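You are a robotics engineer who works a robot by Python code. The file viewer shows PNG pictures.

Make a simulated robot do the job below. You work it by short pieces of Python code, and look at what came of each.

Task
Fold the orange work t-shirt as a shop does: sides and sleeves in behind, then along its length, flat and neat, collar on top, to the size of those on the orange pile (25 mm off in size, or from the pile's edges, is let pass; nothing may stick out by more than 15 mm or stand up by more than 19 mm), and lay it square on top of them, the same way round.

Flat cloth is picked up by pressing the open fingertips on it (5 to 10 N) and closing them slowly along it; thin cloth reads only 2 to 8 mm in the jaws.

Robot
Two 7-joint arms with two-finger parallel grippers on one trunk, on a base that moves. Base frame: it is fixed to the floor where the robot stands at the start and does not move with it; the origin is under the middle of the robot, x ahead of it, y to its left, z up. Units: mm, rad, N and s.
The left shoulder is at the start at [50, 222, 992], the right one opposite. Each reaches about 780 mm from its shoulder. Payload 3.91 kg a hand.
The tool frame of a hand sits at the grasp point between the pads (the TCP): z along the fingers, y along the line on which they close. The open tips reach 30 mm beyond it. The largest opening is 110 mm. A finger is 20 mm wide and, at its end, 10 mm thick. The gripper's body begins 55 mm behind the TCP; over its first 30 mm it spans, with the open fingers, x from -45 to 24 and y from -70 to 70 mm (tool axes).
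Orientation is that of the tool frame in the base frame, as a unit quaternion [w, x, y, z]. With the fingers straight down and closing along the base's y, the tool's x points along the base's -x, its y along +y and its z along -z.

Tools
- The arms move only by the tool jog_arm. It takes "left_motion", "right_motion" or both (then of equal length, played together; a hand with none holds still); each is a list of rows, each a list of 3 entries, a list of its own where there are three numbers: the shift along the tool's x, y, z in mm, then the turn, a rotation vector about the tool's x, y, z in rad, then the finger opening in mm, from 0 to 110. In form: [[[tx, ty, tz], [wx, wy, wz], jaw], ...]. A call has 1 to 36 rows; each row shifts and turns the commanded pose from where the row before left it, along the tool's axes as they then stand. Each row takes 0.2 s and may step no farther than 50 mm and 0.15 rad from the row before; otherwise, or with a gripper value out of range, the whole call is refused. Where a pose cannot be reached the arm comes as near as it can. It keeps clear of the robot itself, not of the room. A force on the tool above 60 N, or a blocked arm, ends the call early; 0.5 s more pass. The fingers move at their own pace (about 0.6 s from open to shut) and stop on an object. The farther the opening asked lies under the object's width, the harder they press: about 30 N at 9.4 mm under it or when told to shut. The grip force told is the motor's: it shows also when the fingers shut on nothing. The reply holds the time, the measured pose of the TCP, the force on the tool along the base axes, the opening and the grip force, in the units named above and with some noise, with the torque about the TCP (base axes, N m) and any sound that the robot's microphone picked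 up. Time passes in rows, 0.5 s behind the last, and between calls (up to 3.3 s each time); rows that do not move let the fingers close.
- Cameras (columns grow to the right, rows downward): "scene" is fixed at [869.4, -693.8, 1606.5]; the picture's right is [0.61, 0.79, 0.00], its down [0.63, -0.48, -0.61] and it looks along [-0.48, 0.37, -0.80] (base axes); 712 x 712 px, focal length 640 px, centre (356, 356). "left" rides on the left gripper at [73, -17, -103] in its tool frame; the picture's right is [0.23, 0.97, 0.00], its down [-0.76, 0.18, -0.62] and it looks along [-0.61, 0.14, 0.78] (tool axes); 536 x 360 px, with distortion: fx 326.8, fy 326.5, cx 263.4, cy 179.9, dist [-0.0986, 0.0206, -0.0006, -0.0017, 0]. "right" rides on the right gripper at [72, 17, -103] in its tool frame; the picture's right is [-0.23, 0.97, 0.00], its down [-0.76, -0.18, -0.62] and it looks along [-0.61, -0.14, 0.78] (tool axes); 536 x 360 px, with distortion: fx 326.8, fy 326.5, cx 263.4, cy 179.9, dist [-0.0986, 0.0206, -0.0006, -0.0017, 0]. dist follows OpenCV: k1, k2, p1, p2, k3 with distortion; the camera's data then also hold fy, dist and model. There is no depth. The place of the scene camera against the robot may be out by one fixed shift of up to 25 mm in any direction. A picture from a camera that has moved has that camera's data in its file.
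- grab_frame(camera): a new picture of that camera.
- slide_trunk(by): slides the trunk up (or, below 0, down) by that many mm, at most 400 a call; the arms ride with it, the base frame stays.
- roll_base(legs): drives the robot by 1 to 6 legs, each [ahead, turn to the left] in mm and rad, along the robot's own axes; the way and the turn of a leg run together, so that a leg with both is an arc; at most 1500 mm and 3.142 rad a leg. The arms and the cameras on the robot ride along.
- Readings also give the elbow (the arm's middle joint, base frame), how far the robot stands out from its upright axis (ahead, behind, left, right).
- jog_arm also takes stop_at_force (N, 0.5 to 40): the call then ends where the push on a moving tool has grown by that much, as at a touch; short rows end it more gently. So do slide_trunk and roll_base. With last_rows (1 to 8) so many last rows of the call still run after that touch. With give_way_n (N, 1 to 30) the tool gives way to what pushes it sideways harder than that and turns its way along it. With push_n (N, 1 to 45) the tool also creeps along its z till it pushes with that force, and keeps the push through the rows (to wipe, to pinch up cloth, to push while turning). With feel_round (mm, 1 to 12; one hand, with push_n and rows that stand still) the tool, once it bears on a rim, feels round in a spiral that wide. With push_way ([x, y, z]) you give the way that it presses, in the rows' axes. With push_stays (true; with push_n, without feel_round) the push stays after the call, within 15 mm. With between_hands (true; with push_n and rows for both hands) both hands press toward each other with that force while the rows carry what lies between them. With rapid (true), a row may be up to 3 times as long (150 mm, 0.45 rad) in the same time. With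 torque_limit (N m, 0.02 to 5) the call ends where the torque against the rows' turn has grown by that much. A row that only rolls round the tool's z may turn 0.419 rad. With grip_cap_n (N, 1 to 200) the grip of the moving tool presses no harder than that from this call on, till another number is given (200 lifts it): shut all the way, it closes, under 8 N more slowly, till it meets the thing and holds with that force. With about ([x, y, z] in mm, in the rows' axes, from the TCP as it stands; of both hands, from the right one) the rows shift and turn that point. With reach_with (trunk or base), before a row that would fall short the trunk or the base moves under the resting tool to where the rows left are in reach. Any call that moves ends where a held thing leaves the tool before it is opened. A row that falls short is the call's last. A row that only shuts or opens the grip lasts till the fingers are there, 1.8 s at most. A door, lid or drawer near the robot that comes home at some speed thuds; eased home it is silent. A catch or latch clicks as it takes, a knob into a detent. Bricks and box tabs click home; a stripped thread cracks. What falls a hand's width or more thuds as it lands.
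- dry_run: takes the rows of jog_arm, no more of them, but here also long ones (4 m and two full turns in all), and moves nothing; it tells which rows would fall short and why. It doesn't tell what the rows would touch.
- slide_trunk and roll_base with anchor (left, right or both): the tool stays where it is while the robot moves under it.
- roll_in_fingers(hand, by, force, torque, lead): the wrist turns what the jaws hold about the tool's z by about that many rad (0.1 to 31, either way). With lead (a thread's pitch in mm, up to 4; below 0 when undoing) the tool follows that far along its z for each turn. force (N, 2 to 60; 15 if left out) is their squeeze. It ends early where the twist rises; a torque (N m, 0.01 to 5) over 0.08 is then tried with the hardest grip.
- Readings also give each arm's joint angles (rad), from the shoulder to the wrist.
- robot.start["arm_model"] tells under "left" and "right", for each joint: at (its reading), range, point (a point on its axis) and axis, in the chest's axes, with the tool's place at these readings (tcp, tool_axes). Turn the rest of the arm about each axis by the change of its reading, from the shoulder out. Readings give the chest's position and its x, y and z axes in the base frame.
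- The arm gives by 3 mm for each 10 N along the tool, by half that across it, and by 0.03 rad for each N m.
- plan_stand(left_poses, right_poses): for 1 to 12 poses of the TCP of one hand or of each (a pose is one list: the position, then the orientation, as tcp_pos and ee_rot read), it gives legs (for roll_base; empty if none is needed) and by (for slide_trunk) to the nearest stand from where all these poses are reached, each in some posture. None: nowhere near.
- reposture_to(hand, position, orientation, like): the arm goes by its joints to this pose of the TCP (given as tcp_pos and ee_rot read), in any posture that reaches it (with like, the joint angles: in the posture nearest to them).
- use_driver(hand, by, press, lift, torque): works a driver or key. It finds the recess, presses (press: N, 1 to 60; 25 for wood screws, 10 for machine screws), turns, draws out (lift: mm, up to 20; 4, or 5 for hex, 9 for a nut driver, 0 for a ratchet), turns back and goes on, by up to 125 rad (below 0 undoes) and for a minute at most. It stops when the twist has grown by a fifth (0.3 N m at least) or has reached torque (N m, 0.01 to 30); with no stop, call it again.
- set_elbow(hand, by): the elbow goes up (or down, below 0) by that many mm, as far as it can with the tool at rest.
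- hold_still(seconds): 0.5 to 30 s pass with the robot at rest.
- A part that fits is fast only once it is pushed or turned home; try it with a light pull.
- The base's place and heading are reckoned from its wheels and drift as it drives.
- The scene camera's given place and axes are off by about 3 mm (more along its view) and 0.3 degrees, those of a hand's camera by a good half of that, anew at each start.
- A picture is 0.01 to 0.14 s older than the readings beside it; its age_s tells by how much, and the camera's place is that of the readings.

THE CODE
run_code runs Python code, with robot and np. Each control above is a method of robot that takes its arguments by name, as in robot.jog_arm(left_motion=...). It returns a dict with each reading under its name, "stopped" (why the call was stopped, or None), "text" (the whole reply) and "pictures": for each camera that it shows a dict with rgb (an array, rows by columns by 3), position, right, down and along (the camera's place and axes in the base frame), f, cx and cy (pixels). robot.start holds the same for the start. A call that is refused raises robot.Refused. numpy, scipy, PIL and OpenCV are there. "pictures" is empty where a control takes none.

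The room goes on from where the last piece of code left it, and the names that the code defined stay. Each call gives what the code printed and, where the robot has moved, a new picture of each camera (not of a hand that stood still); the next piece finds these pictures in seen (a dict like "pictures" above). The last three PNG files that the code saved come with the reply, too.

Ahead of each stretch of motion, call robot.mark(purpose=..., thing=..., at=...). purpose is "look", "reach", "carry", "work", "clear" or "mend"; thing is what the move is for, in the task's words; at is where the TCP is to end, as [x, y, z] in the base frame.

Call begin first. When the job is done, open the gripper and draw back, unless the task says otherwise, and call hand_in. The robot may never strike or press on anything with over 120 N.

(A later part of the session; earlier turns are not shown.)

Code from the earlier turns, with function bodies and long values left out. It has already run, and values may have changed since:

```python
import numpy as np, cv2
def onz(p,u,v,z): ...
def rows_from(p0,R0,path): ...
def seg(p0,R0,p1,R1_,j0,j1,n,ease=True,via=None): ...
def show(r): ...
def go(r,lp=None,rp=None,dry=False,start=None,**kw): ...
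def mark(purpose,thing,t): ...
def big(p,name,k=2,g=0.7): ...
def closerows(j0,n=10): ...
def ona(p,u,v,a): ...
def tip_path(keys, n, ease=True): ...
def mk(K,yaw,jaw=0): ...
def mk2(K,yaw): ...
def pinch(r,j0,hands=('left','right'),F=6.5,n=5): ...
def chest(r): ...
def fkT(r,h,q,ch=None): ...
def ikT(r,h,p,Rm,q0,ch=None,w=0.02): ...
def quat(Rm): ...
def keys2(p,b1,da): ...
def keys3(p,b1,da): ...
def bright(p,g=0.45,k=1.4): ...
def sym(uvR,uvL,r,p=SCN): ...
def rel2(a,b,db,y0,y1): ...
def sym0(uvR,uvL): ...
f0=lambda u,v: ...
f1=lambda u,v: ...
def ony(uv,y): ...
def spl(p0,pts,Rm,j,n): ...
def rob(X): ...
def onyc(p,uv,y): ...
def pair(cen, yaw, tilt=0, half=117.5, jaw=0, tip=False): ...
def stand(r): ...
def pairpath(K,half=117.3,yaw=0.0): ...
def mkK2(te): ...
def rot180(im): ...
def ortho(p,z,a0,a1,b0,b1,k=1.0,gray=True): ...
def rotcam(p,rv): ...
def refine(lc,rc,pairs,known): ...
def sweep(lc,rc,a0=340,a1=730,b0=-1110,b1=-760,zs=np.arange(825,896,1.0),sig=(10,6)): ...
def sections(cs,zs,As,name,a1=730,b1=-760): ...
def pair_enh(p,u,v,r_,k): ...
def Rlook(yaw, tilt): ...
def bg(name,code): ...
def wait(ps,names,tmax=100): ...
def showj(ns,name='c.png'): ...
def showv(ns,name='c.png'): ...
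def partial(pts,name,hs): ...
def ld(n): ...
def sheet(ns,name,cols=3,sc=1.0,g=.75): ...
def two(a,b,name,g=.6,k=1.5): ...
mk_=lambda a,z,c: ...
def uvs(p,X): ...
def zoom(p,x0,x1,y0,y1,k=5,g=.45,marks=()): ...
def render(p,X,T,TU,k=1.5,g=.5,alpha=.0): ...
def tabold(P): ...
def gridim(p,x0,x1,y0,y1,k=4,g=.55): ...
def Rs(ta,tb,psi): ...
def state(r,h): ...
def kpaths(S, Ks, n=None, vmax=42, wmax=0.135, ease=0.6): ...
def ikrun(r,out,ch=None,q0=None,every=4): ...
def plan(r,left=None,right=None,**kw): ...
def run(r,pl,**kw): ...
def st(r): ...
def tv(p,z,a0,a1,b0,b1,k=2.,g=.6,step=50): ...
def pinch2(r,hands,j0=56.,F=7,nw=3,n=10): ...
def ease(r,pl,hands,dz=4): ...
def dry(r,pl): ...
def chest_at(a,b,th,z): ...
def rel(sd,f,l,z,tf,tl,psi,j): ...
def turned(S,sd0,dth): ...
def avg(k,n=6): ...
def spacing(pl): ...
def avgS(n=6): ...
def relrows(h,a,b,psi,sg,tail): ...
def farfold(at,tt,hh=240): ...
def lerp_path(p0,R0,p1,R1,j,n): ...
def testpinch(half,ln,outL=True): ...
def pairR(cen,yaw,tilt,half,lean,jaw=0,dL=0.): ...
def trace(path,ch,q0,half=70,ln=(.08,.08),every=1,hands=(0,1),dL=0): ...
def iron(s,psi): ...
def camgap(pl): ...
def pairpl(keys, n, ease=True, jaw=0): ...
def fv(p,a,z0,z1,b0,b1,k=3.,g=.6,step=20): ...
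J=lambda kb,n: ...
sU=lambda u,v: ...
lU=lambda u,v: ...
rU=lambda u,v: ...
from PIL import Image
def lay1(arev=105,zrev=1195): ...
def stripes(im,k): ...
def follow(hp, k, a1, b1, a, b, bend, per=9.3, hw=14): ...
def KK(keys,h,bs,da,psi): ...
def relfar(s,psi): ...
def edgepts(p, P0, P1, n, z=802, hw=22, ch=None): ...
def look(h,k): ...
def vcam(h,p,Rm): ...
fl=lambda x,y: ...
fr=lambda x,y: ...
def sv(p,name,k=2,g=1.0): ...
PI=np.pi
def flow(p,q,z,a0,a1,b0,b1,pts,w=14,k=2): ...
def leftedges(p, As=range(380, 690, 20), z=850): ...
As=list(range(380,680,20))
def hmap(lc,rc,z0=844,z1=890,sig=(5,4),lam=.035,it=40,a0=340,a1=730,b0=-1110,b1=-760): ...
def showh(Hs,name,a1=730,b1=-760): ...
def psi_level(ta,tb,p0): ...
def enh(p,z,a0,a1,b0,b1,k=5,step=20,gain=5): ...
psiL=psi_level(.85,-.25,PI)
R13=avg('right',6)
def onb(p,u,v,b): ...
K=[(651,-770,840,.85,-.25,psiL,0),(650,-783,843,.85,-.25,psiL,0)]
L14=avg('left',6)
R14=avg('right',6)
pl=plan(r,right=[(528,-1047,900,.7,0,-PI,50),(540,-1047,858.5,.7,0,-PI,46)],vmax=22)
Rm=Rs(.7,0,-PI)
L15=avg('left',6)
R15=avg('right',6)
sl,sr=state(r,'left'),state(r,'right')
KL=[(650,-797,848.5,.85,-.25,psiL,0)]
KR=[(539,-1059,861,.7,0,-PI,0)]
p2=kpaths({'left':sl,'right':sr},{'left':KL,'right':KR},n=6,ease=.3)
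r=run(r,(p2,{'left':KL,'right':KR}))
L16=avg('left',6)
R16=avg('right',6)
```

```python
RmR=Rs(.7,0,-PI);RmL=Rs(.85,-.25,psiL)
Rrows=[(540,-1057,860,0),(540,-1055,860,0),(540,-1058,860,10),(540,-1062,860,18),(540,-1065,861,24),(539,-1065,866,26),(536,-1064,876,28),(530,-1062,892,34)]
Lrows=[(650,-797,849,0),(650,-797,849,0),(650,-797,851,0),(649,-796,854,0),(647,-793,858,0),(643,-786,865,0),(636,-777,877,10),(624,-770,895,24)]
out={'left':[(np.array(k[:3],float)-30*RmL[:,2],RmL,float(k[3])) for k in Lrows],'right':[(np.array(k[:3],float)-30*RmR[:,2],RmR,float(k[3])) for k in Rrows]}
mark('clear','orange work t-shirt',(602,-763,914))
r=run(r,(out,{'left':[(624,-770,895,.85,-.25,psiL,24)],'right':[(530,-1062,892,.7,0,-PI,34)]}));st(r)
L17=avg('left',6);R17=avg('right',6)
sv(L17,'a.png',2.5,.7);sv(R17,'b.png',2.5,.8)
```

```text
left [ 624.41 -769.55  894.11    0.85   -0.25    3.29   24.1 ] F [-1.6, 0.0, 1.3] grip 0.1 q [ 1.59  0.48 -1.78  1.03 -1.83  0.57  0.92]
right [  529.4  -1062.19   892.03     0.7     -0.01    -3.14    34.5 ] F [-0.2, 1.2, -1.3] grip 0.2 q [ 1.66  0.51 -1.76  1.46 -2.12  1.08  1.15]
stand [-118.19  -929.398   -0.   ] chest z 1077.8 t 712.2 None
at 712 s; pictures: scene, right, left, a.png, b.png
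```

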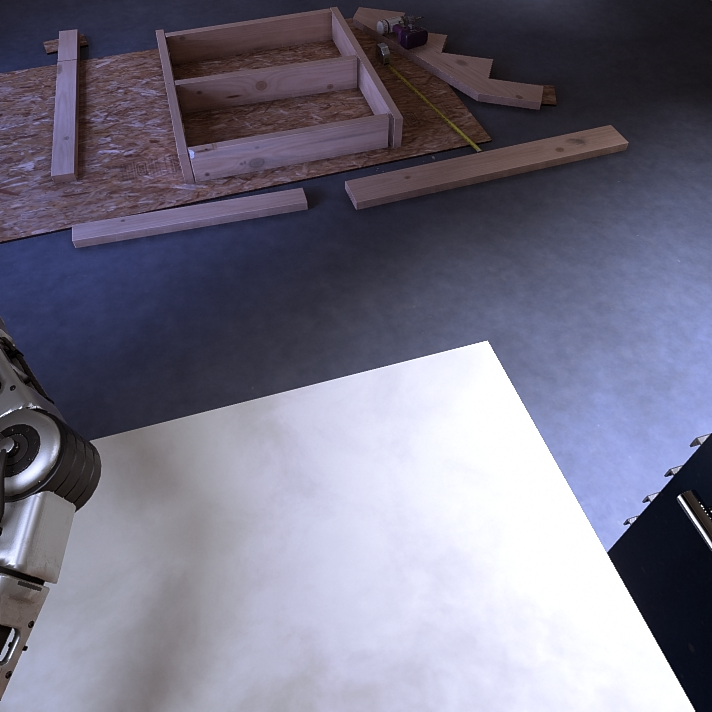

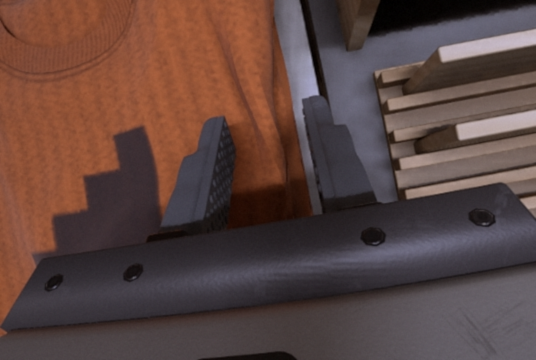

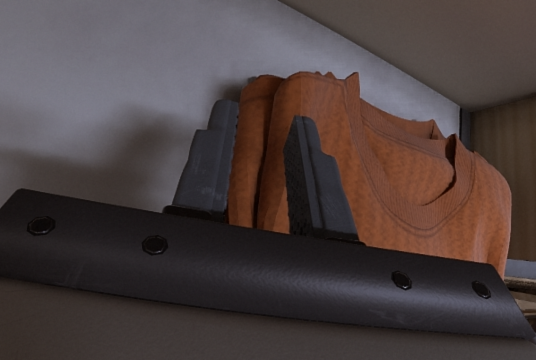

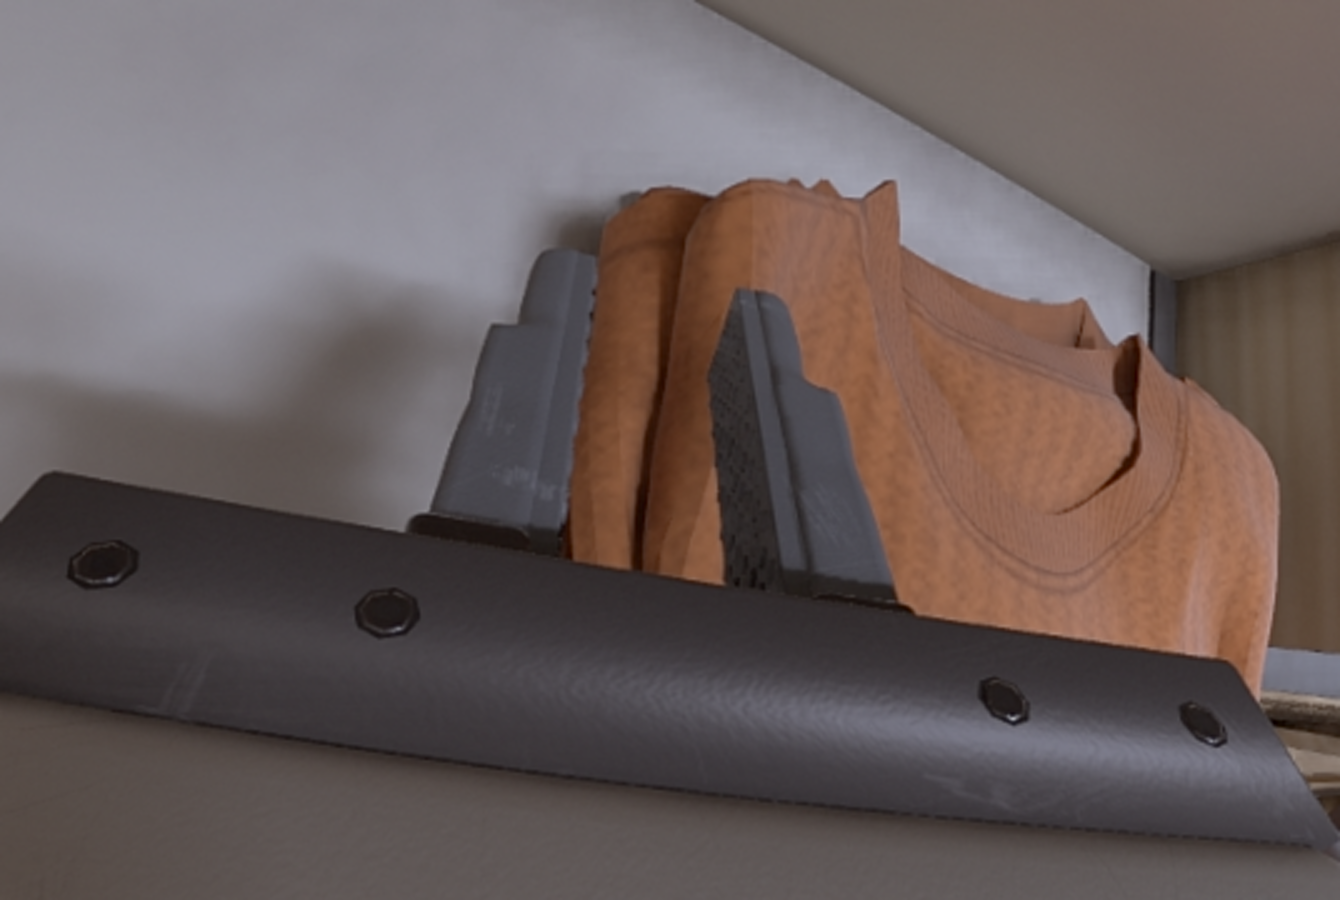

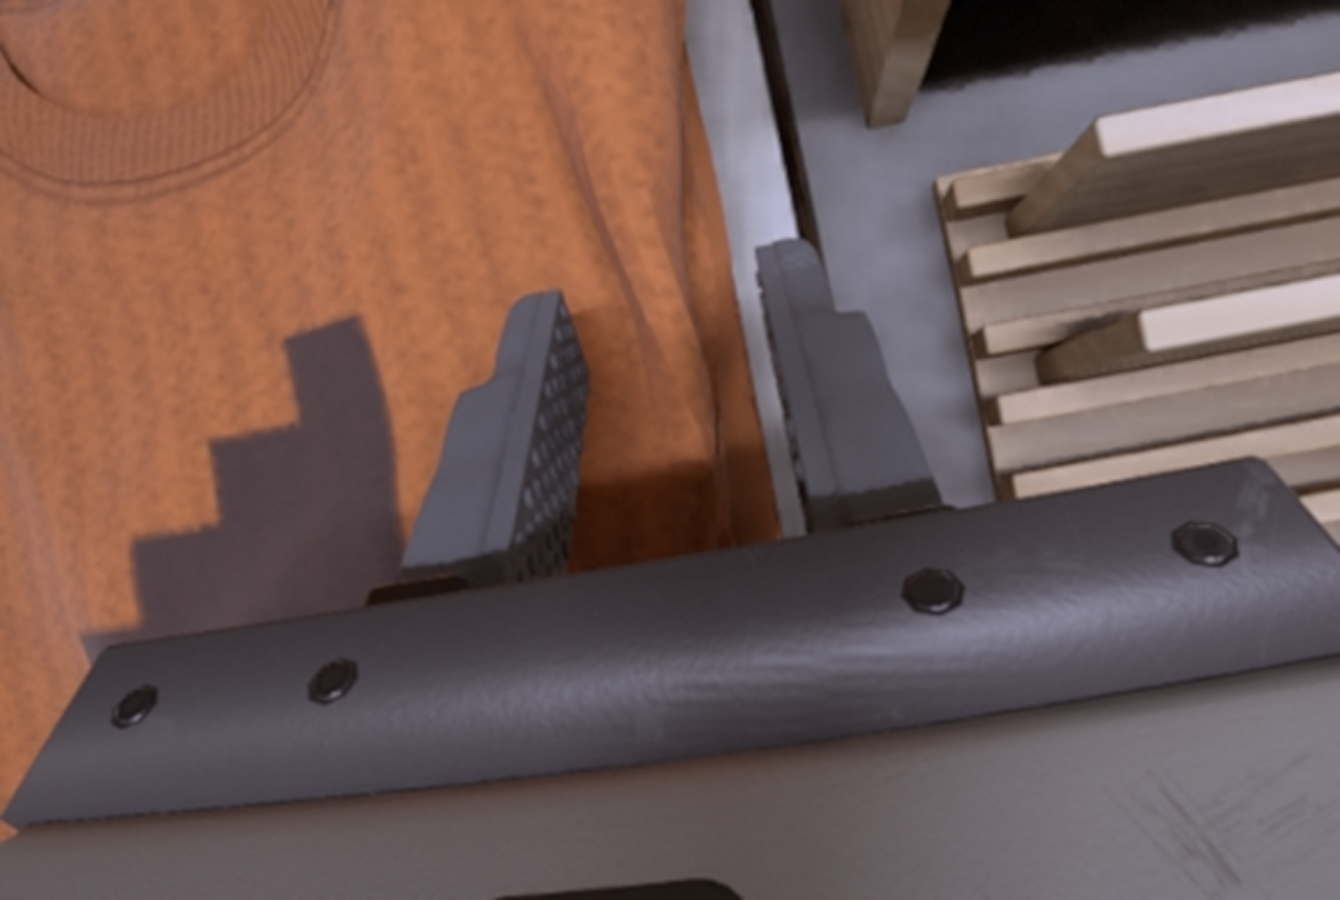

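```python
pk=np.array([[355,-800,855],[355,-1050,855],[675,-778,850],[675,-1078,860],[705,-860,860],[700,-1010,860]],float)
for k in[(400,-800,1150,1.25,.1,PI+.1,109),(400,-810,1160,1.2,.0,PI-.1,109),(400,-812,1185,.35,.15,4.6,109)]: look('left',k)
for k in[(400,-1035,1160,1.2,0,-PI+.1,109),(380,-1030,1180,1.2,0,-PI+.15,109),(400,-1030,1185,.35,-.15,-4.6,109)]: look('right',k)
```

```text
left (400, -800, 1150, 1.25, 0.1, 3.241592653589793, 109) cam [ 295. -789. 1260.] [[198, 326], [394, 364], [235, 124], [399, 168], [285, 121], [364, 147]]
left (400, -810, 1160, 1.2, 0.0, 3.041592653589793, 109) cam [ 303. -800. 1277.] [[224, 316], [416, 326], [231, 115], [401, 132], [280, 104], [363, 117]]
left (400, -812, 1185, 0.35, 0.15, 4.6, 109) cam [ 344. -758. 1316.] [[136, 24], [151, 194], [353, 21], [323, 188], [361, 75], [341, 155]]
right (400, -1035, 1160, 1.2, 0, -3.041592653589793, 109) cam [  302. -1046.  1277.] [[114, 325], [307, 315], [134, 134], [302, 110], [178, 112], [261, 104]]
right (380, -1030, 1180, 1.2, 0, -2.991592653589793, 109) cam [  283. -1037.  1298.] [[113, 307], [297, 302], [136, 127], [299, 111], [179, 107], [260, 103]]
right (400, -1030, 1185, 0.35, -0.15, -4.6, 109) cam [  343. -1084.  1316.] [[377, 189], [390, 17], [205, 178], [168, 11], [181, 141], [164, 57]]
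at 712 s; pictures: none, as the robot has not moved
```

```python
VL=(400,-812,1185,.35,.15,4.6,109);VR=(400,-1030,1185,.35,-.15,-4.6,109)
pl=plan(r,left=[(540,-785,1010,.65,-.05,3.8,70),VL],right=[(480,-1050,1010,.55,-.05,-3.7,75),VR],vmax=42)
ikrun(r,pl[0]);dry(r,pl)
mark('clear','orange work t-shirt',(390,-816,1213))
r=run(r,pl);st(r)
L=avg('left',8);Rr=avg('right',8);V5=(L,Rr)
Image.fromarray(np.hstack([tv(p,860,330,730,-1110,-750,k=2.2,g=.7,step=20) for p in(L,Rr)])).save('a.png')
cs,zs=sweep(L,Rr,sig=(10,6),zs=np.arange(825,906,1.))
sections(cs,zs,[390,415,440,470,510,560,610,650],'b.png')
H5=hmap(L,Rr);showh([H5],'c.png')
```

```text
left 14 rows, worst err 0.0 end q [ 2.28  0.29 -1.64  1.12 -1.38  1.86  2.26] min elbow 1.09 j5 -1.85..-1.38 j7 1.01..2.26
right 14 rows, worst err 0.0 end q [ 2.17  0.22 -1.43  1.08 -1.54  1.96  2.29] min elbow 1.08 j5 -2.09..-1.54 j7 1.19..2.29
every row is in reach
left [ 400.78 -814.56 1186.3     0.34    0.15    4.61  109.  ] F [-0.8, 0.6, 0.1] grip 0.0 q [ 2.31  0.27 -1.69  1.1  -1.33  1.84  2.25]
right [  399.62 -1030.68  1185.33     0.35    -0.14    -4.6    109.3 ] F [-0.1, -0.3, -2.1] grip 0.0 q [ 2.28  0.23 -1.64  1.08 -1.36  1.85  2.28]
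stand [-118.19  -929.398   -0.   ] chest z 1078.1 t 715.6 None
at 716 s; pictures: scene, right, left, a.png, b.png, c.png
```

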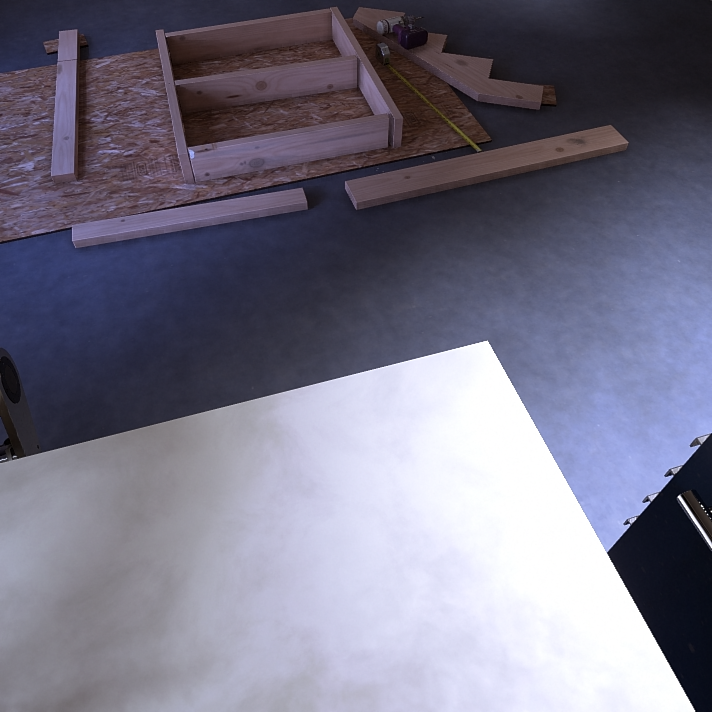

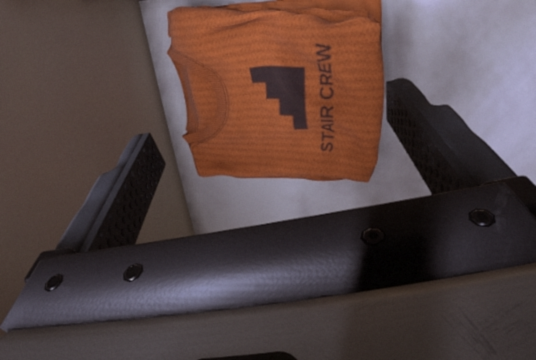

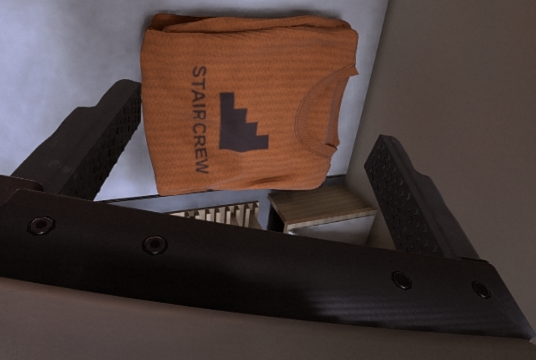

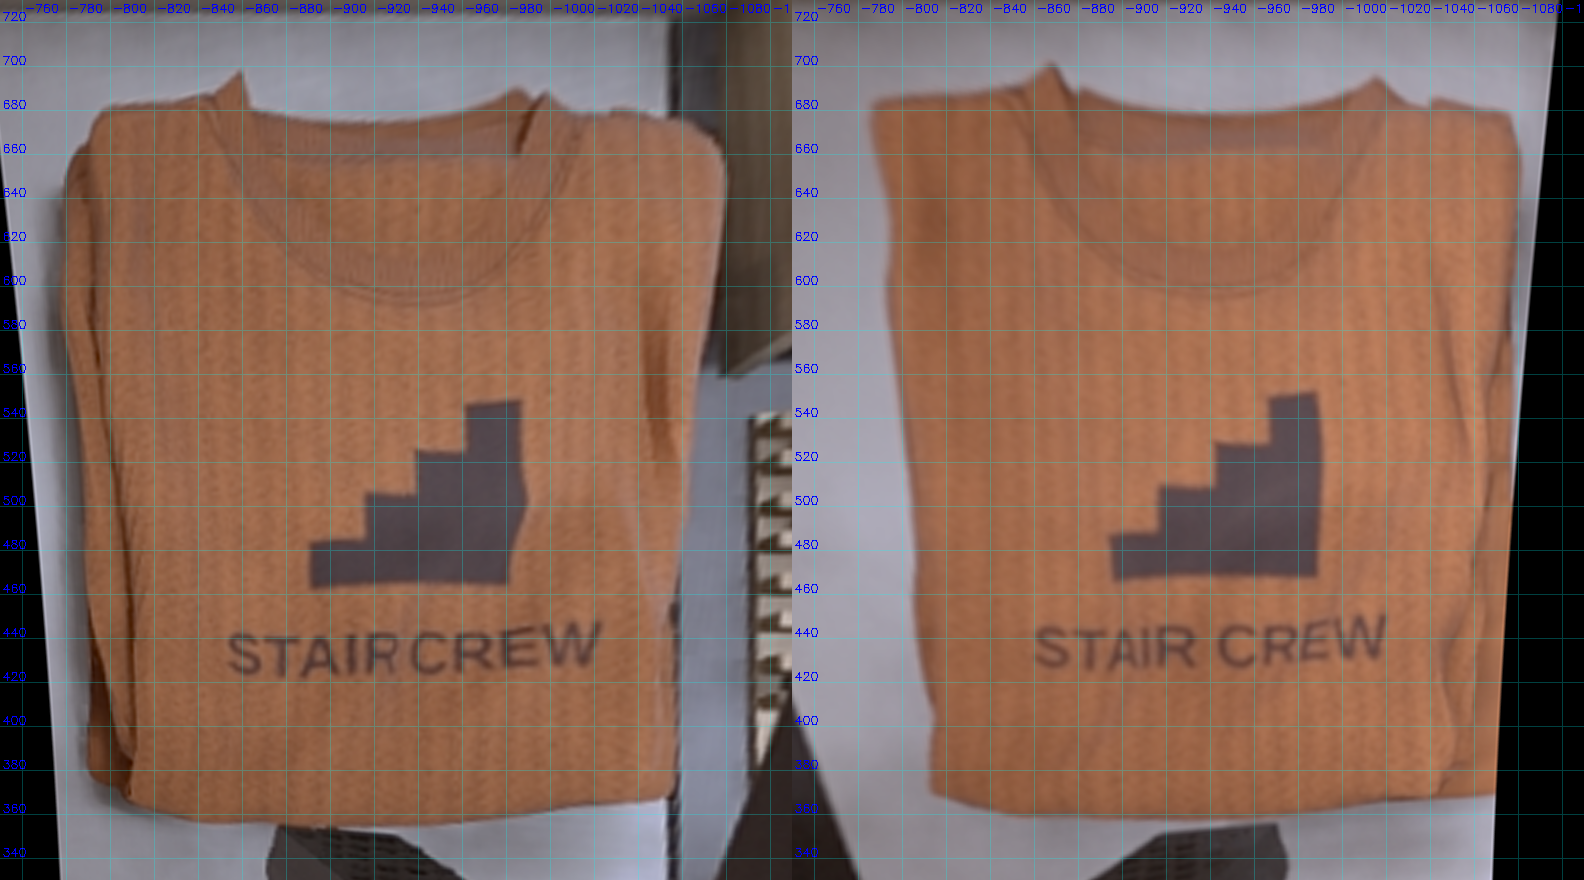

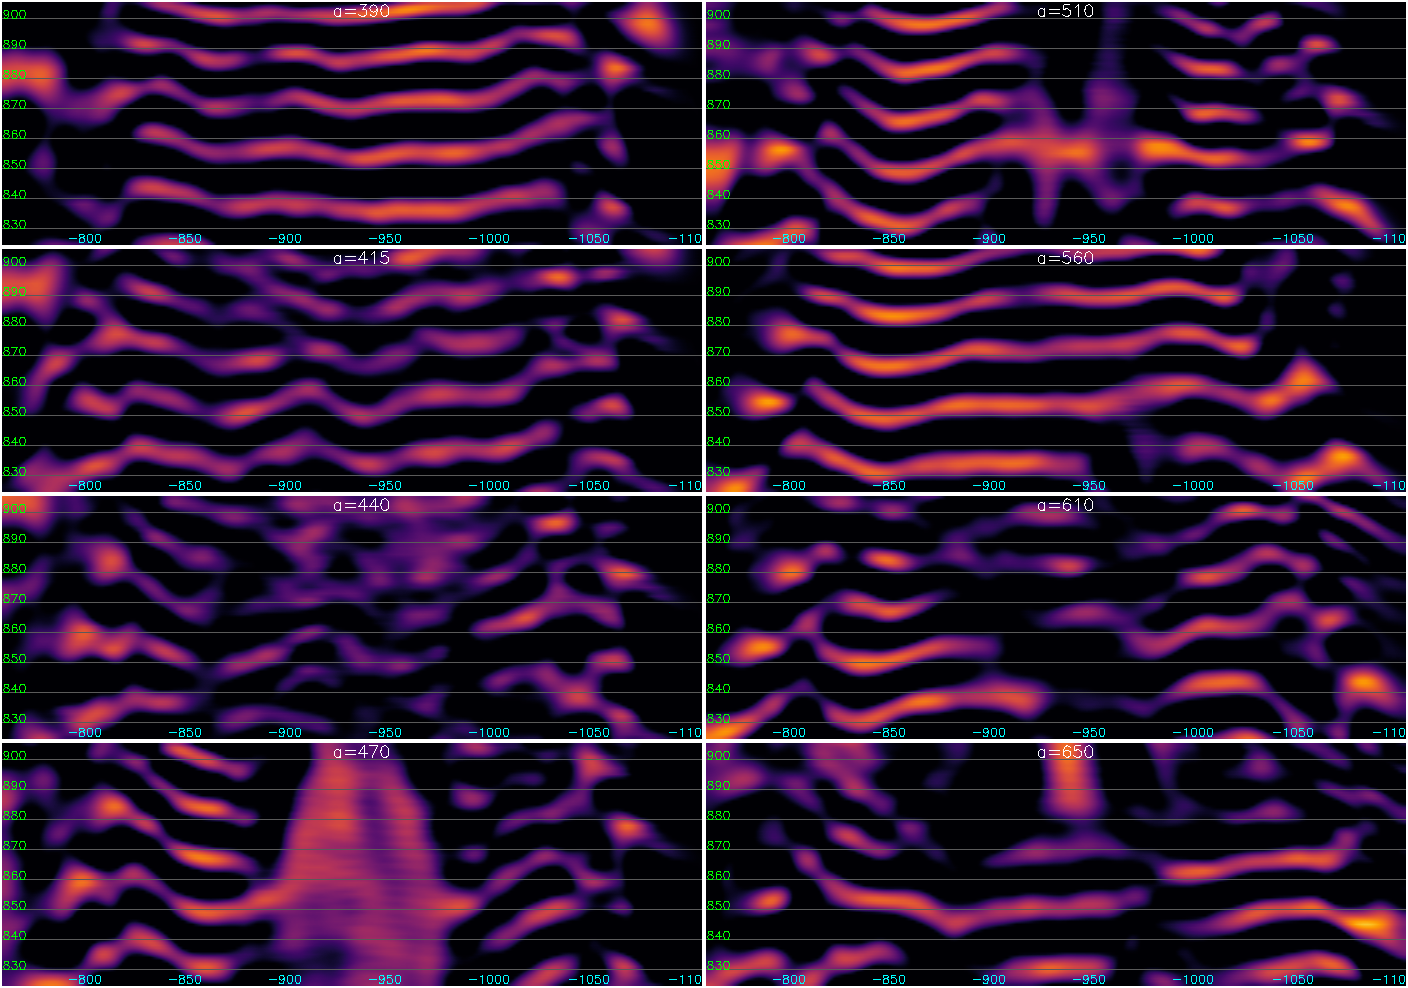

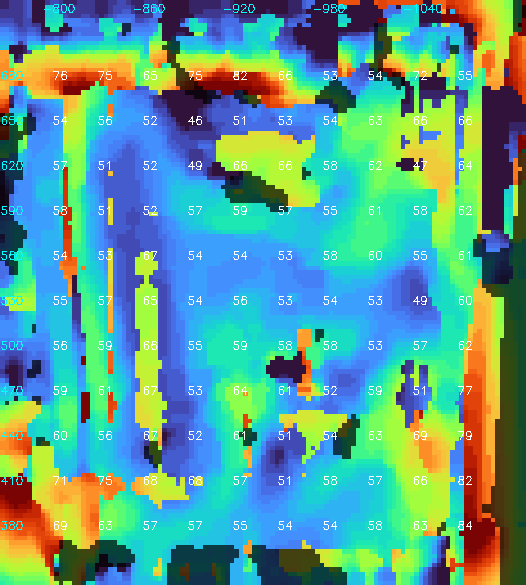

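```python
print(As);print(np.round(leftedges(L,As),1))
pl=plan(r,left=[(530,-765,1000,.68,-.08,3.8,50),(600,-745,875,.85,-.25,psiL,0),(616,-755,839,.85,-.25,psiL,0)],vmax=42)
ikrun(r,pl[0])
mark('reach','orange work t-shirt (left edge of the hem half)',(594,-748,858))
r=run(r,pl,grip_cap_n=12);st(r)
L18=avg('left',6);R18=avg('right',6)
sv(L18,'a.png',2.5,.7)
```

```text
[380, 400, 420, 440, 460, 480, 500, 520, 540, 560, 580, 600, 620, 640, 660]
[-791.1 -790.4 -791.4 -790.1 -789.1 -766.1 -787.9 -786.9 -785.1 -782.4 -778.4 -776.9 -778.6 -778.6 -781.9]
left 18 rows, worst err 0.0 end q [ 1.54  0.49 -1.9   1.04 -1.88  0.43  1.02] min elbow 1.04 j5 -1.92..-1.35 j7 1.02..2.22
left [ 616.98 -753.5   838.65    0.85   -0.25    3.29   28.7 ] F [-2.1, 0.6, 0.6] grip 0.0 q [ 1.53  0.49 -1.88  1.03 -1.88  0.44  1.  ]
right [  399.72 -1030.89  1185.14     0.35    -0.14    -4.6    109.3 ] F [-0.5, 0.7, -1.2] grip 0.1 q [ 2.28  0.23 -1.64  1.09 -1.37  1.85  2.28]
stand [-118.19  -929.398   -0.   ] chest z 1078.6 t 719.8 None
at 721 s; pictures: scene, left, a.png
```

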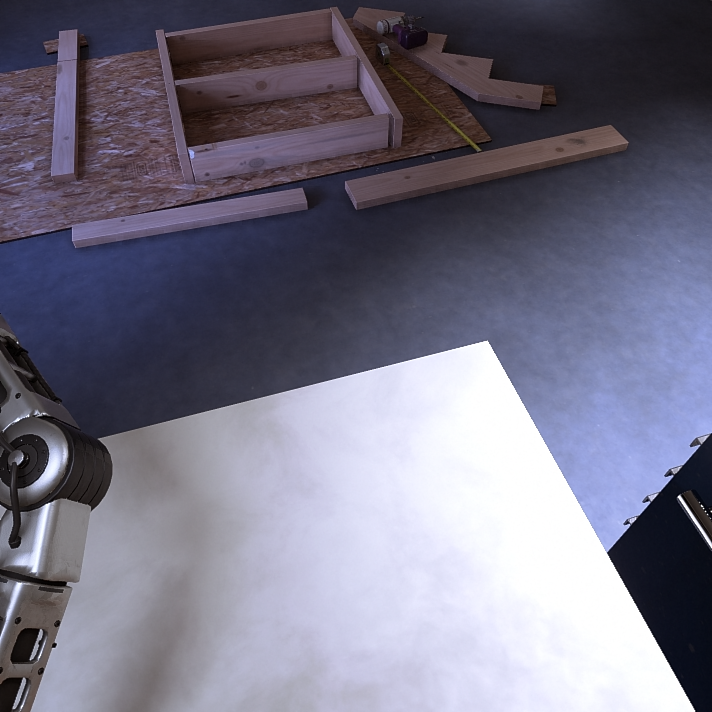

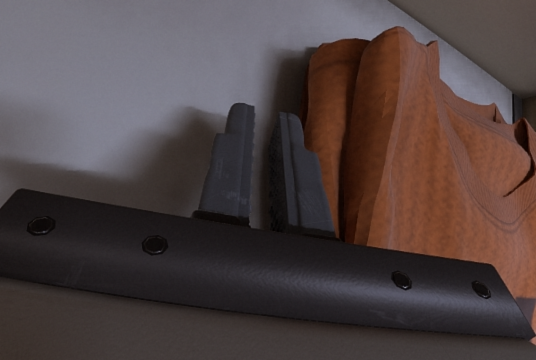

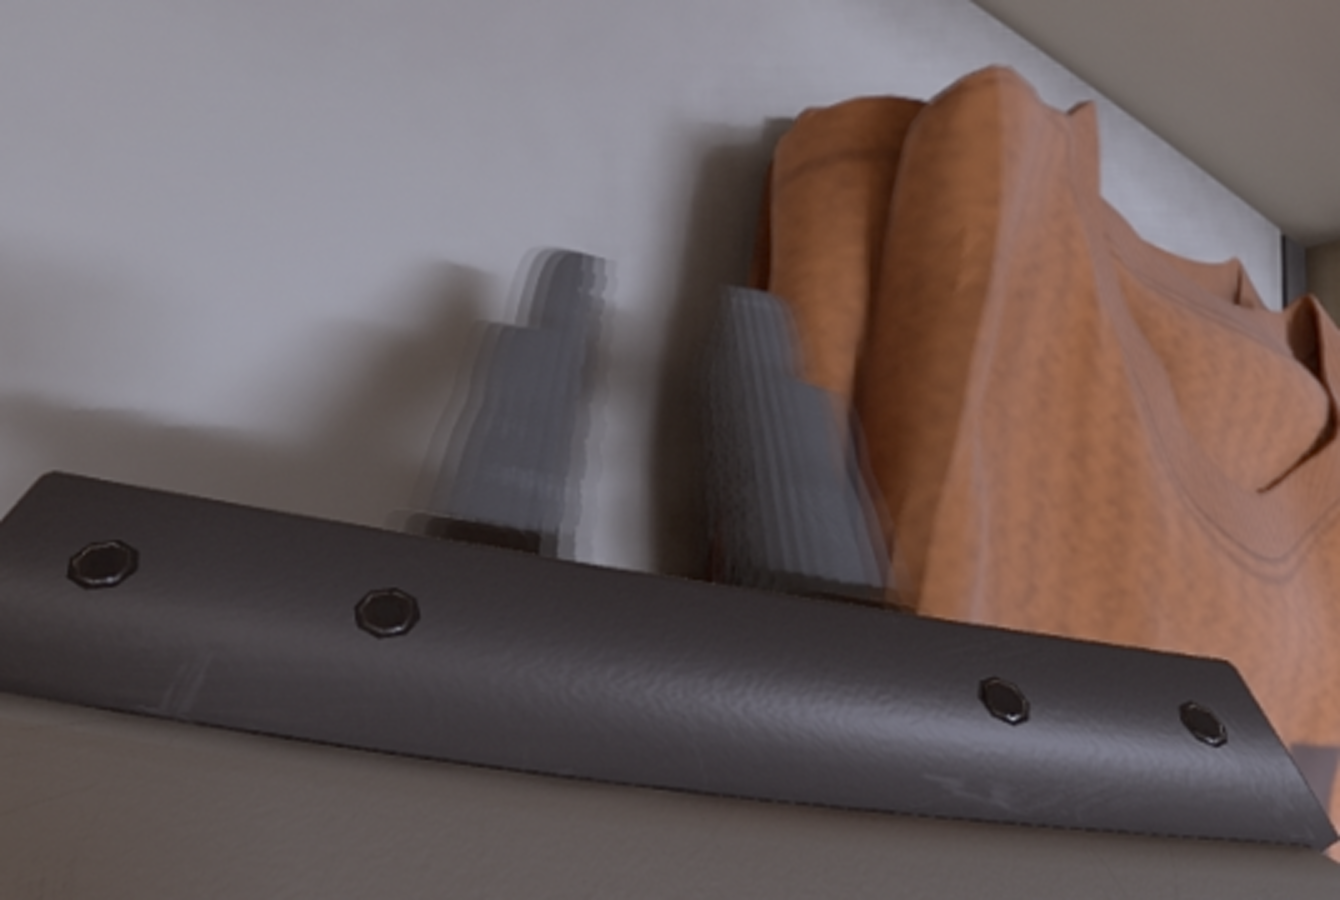

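```python
L18=avg('left',6);sv(L18,'a.png',2,.7)
mark('work','orange work t-shirt (tuck the hem edge in)',(591,-791,868))
K=[(615,-770,839.5,.85,-.25,psiL,0),(614,-783,843,.85,-.25,psiL,0),(613,-797,848.5,.85,-.25,psiL,0)]
s=state(r,'left');s[6]=0
p2=kpaths({'left':s},{'left':K},vmax=5.5)
r=run(r,(p2,{'left':K}));st(r)
L19=avg('left',6);R19=avg('right',6)
sv(L19,'b.png',2,.7)
Image.fromarray(np.hstack([tv(p,860,440,720,-1100,-750,k=2.2,g=.7,step=20) for p in(R18,R19)])).save('c.png')
```

```text
left [ 612.47 -797.37  848.85    0.85   -0.26    3.29    0.  ] F [0.7, -0.7, -1.0] grip 23.9 q [ 1.54  0.43 -1.86  1.08 -2.02  0.5   1.17]
right [  399.72 -1030.89  1185.14     0.35    -0.14    -4.6    109.3 ] F [-0.6, 0.6, -1.2] grip 0.1 q [ 2.28  0.23 -1.64  1.09 -1.37  1.85  2.28]
stand [-118.19  -929.398   -0.   ] chest z 1078.6 t 723.5 None
at 725 s; pictures: scene, left, a.png, b.png, c.png
```

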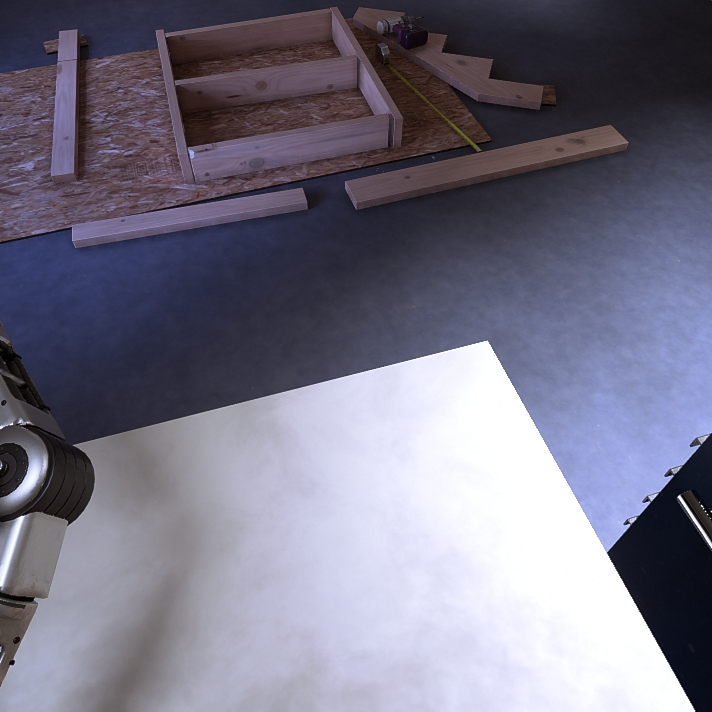

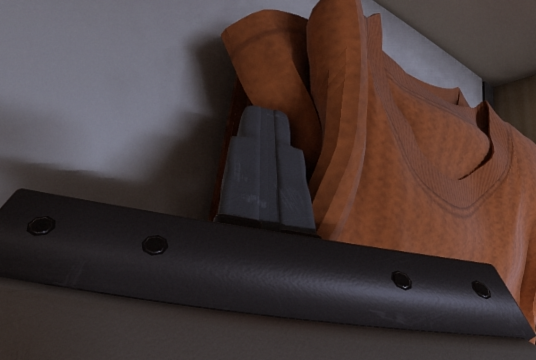

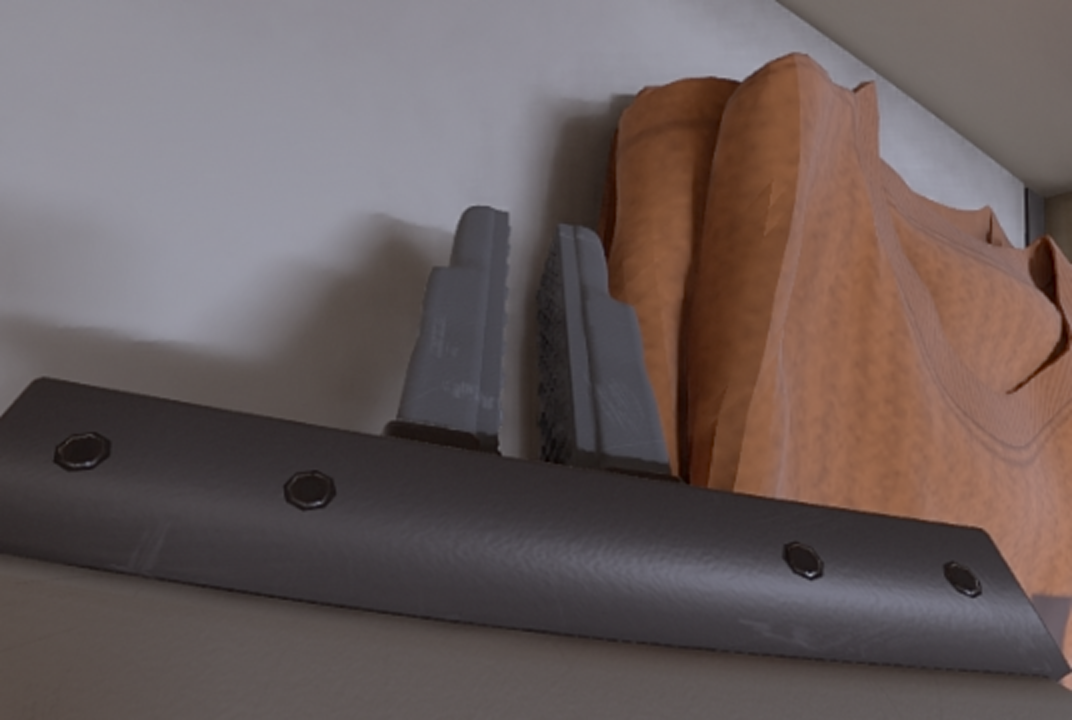

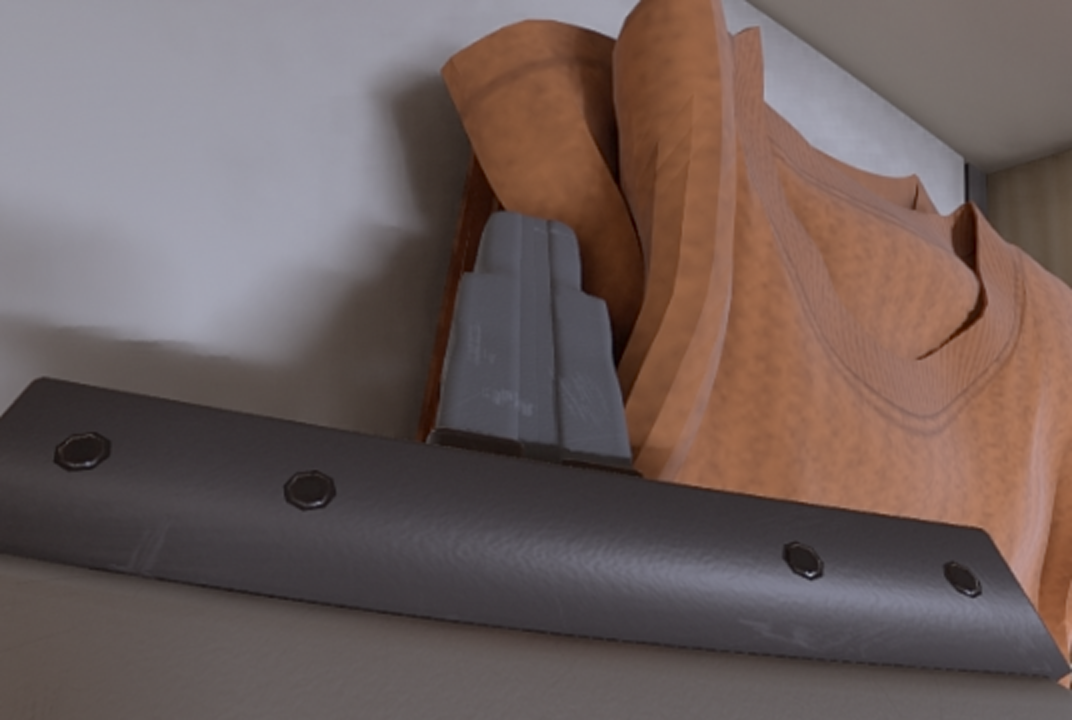

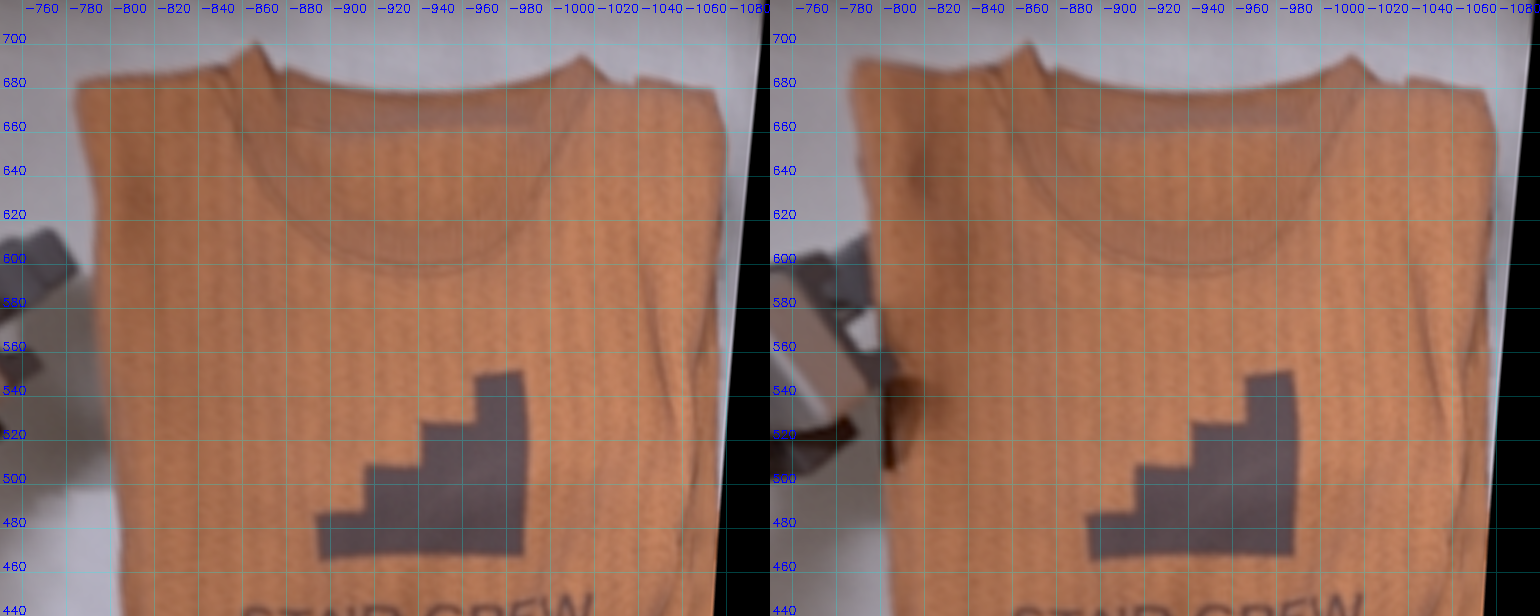

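```python
K=[(611,-792,853,.85,-.25,psiL,0),(604,-778,866,.85,-.22,psiL,6),(585,-785,910,.9,-.1,(PI+psiL)/2,60),(565,-797,945,.95,0,PI,100)]
pl=plan(r,left=K,vmax=18);ikrun(r,pl[0])
mark('clear','orange work t-shirt',(541,-797,962))
r=run(r,pl);st(r)
L20=avg('left',8);R20=avg('right',6)
Image.fromarray(tv(L20,850,490,720,-900,-740,k=4,g=.7,step=20)).save('a.png');print(L20['position'])
Image.fromarray(np.hstack([tv(p,860,440,720,-1100,-750,k=2.2,g=.7,step=20) for p in(R18,R20)])).save('c.png')
print(np.round(leftedges(L20,range(520,680,10)),1))
```

```text
left 10 rows, worst err 0.0 end q [ 1.79  0.5  -1.92  1.48 -2.3   0.92  1.36] min elbow 1.09 j5 -2.30..-2.00 j7 1.16..1.36
left [ 564.91 -797.3   945.31    0.95    0.      3.14  100.3 ] F [-1.7, -0.9, -0.6] grip 0.0 q [ 1.8   0.49 -1.93  1.48 -2.3   0.92  1.36]
right [  399.66 -1031.02  1185.14     0.35    -0.14    -4.6    109.3 ] F [-0.7, 0.3, -0.9] grip 0.0 q [ 2.28  0.24 -1.64  1.09 -1.37  1.85  2.28]
stand [-118.19  -929.398   -0.   ] chest z 1079.7 t 727.2 None
[ 498.45369615 -780.80604679 1080.9       ]
[-762.1 -787.6 -786.6 -785.4 -783.9 -783.1 -783.6 -784.4 -783.4 -779.9 -777.6 -776.6 -776.9 -778.4 -782.1 -786.6]
at 727 s; pictures: scene, left, a.png, c.png
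```

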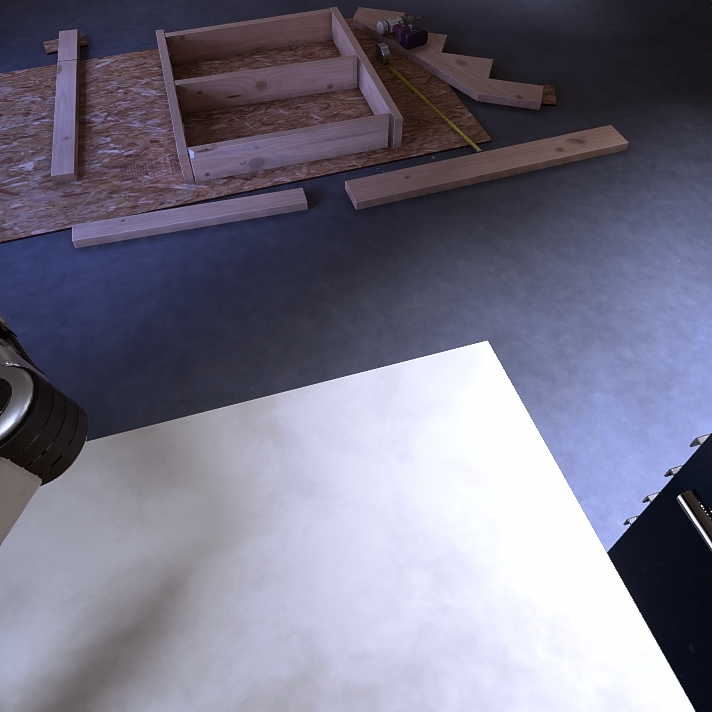

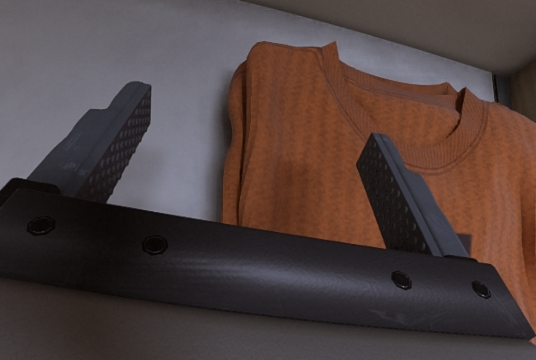

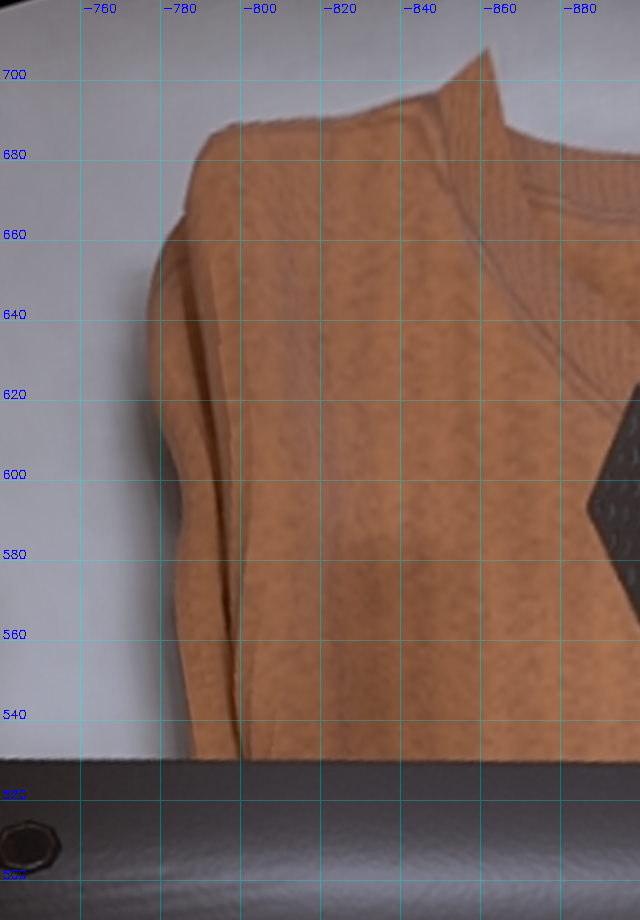

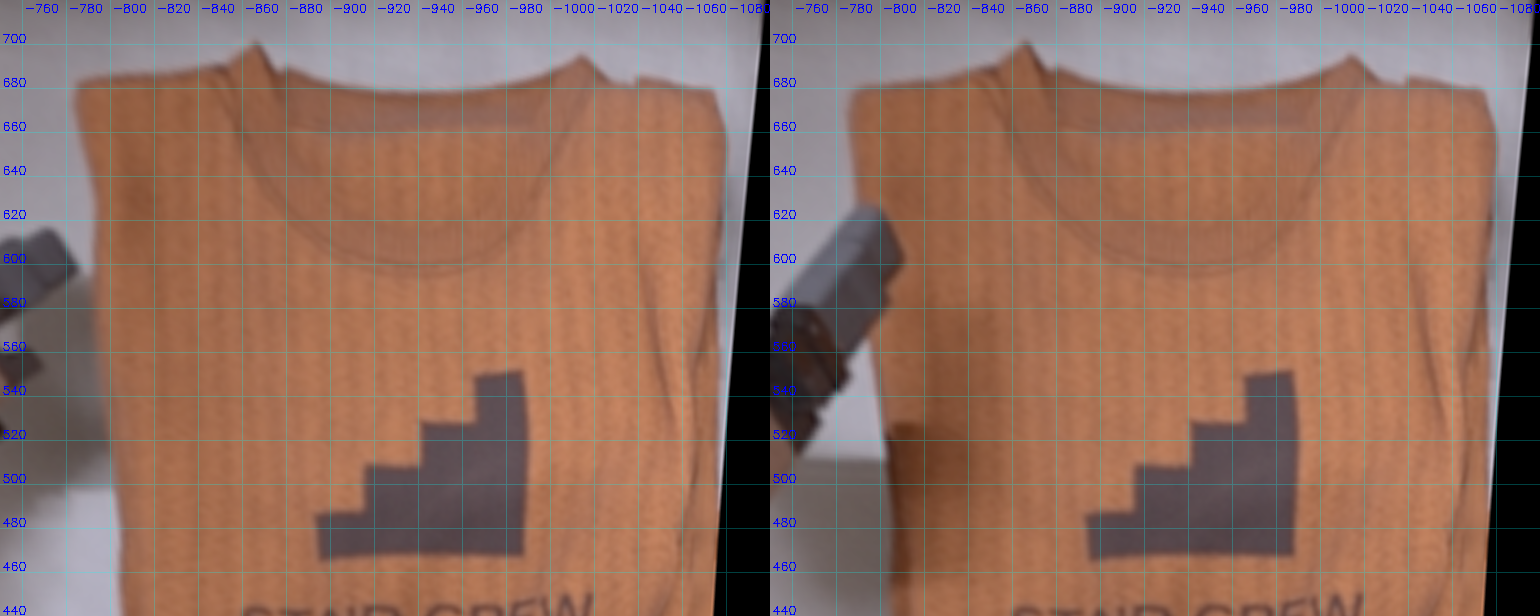

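```python
K1=[(615,-762,895,.87,-.18,(PI+2*psiL)/3,0),(644,-752,850,.85,-.25,psiL,0),(647,-757,841,.85,-.25,psiL,0)]
pl=plan(r,left=K1,vmax=18);ikrun(r,pl[0]);print([round(x[2]) for x in pl[0]['left']])
mark('reach','orange work t-shirt (left corner of the hem)',(625,-750,860))
r=run(r,pl,grip_cap_n=200);st(r)
K=[(647,-772,841.5,.85,-.25,psiL,0),(647,-784,843.5,.85,-.25,psiL,0),(647,-797,848.5,.85,-.25,psiL,0),(646,-811,849.5,.85,-.25,psiL,0)]
if r['left_finger_gap']<3:
    mark('work','orange work t-shirt (tuck the hem corner in)',(624,-804,868))
    s=state(r,'left');s[6]=0
    p2=kpaths({'left':s},{'left':K},vmax=5.5)
    r=run(r,(p2,{'left':K}));st(r)
L21=avg('left',6);R21=avg('right',6)
sv(L21,'b.png',2.5,.7)
Image.fromarray(np.hstack([tv(p,860,440,720,-1100,-750,k=2.2,g=.7,step=20) for p in(R20,R21)])).save('c.png')
```

```text
left 11 rows, worst err 0.0 end q [ 1.46  0.37 -1.75  0.77 -1.67  0.46  0.67] min elbow 0.77 j5 -2.28..-1.67 j7 0.67..1.34
[86, 65, 42, 21, 5, 0, 0, 0, 0, 0, 0]
left [ 646.8  -756.97  840.17    0.85   -0.25    3.29    0.  ] F [-1.7, 1.4, 0.6] grip 23.8 q [ 1.47  0.37 -1.79  0.77 -1.65  0.45  0.68]
right [  399.85 -1030.96  1185.14     0.35    -0.14    -4.6    109.3 ] F [-0.5, 0.6, -0.8] grip 0.1 q [ 2.28  0.23 -1.64  1.09 -1.37  1.85  2.28]
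stand [-118.19  -929.398   -0.   ] chest z 1078.3 t 729.7 None
left [ 646.67 -811.35  849.97    0.85   -0.25    3.29    0.  ] F [0.4, 0.7, 1.2] grip 23.4 q [ 1.5   0.27 -1.83  0.76 -1.76  0.48  0.87]
right [  399.72 -1030.89  1185.14     0.35    -0.14    -4.6    109.3 ] F [-0.4, 0.7, -0.8] grip 0.1 q [ 2.28  0.23 -1.64  1.09 -1.37  1.85  2.28]
stand [-118.19  -929.398   -0.   ] chest z 1078.3 t 732.8 None
at 733 s; pictures: scene, left, b.png, c.png
```

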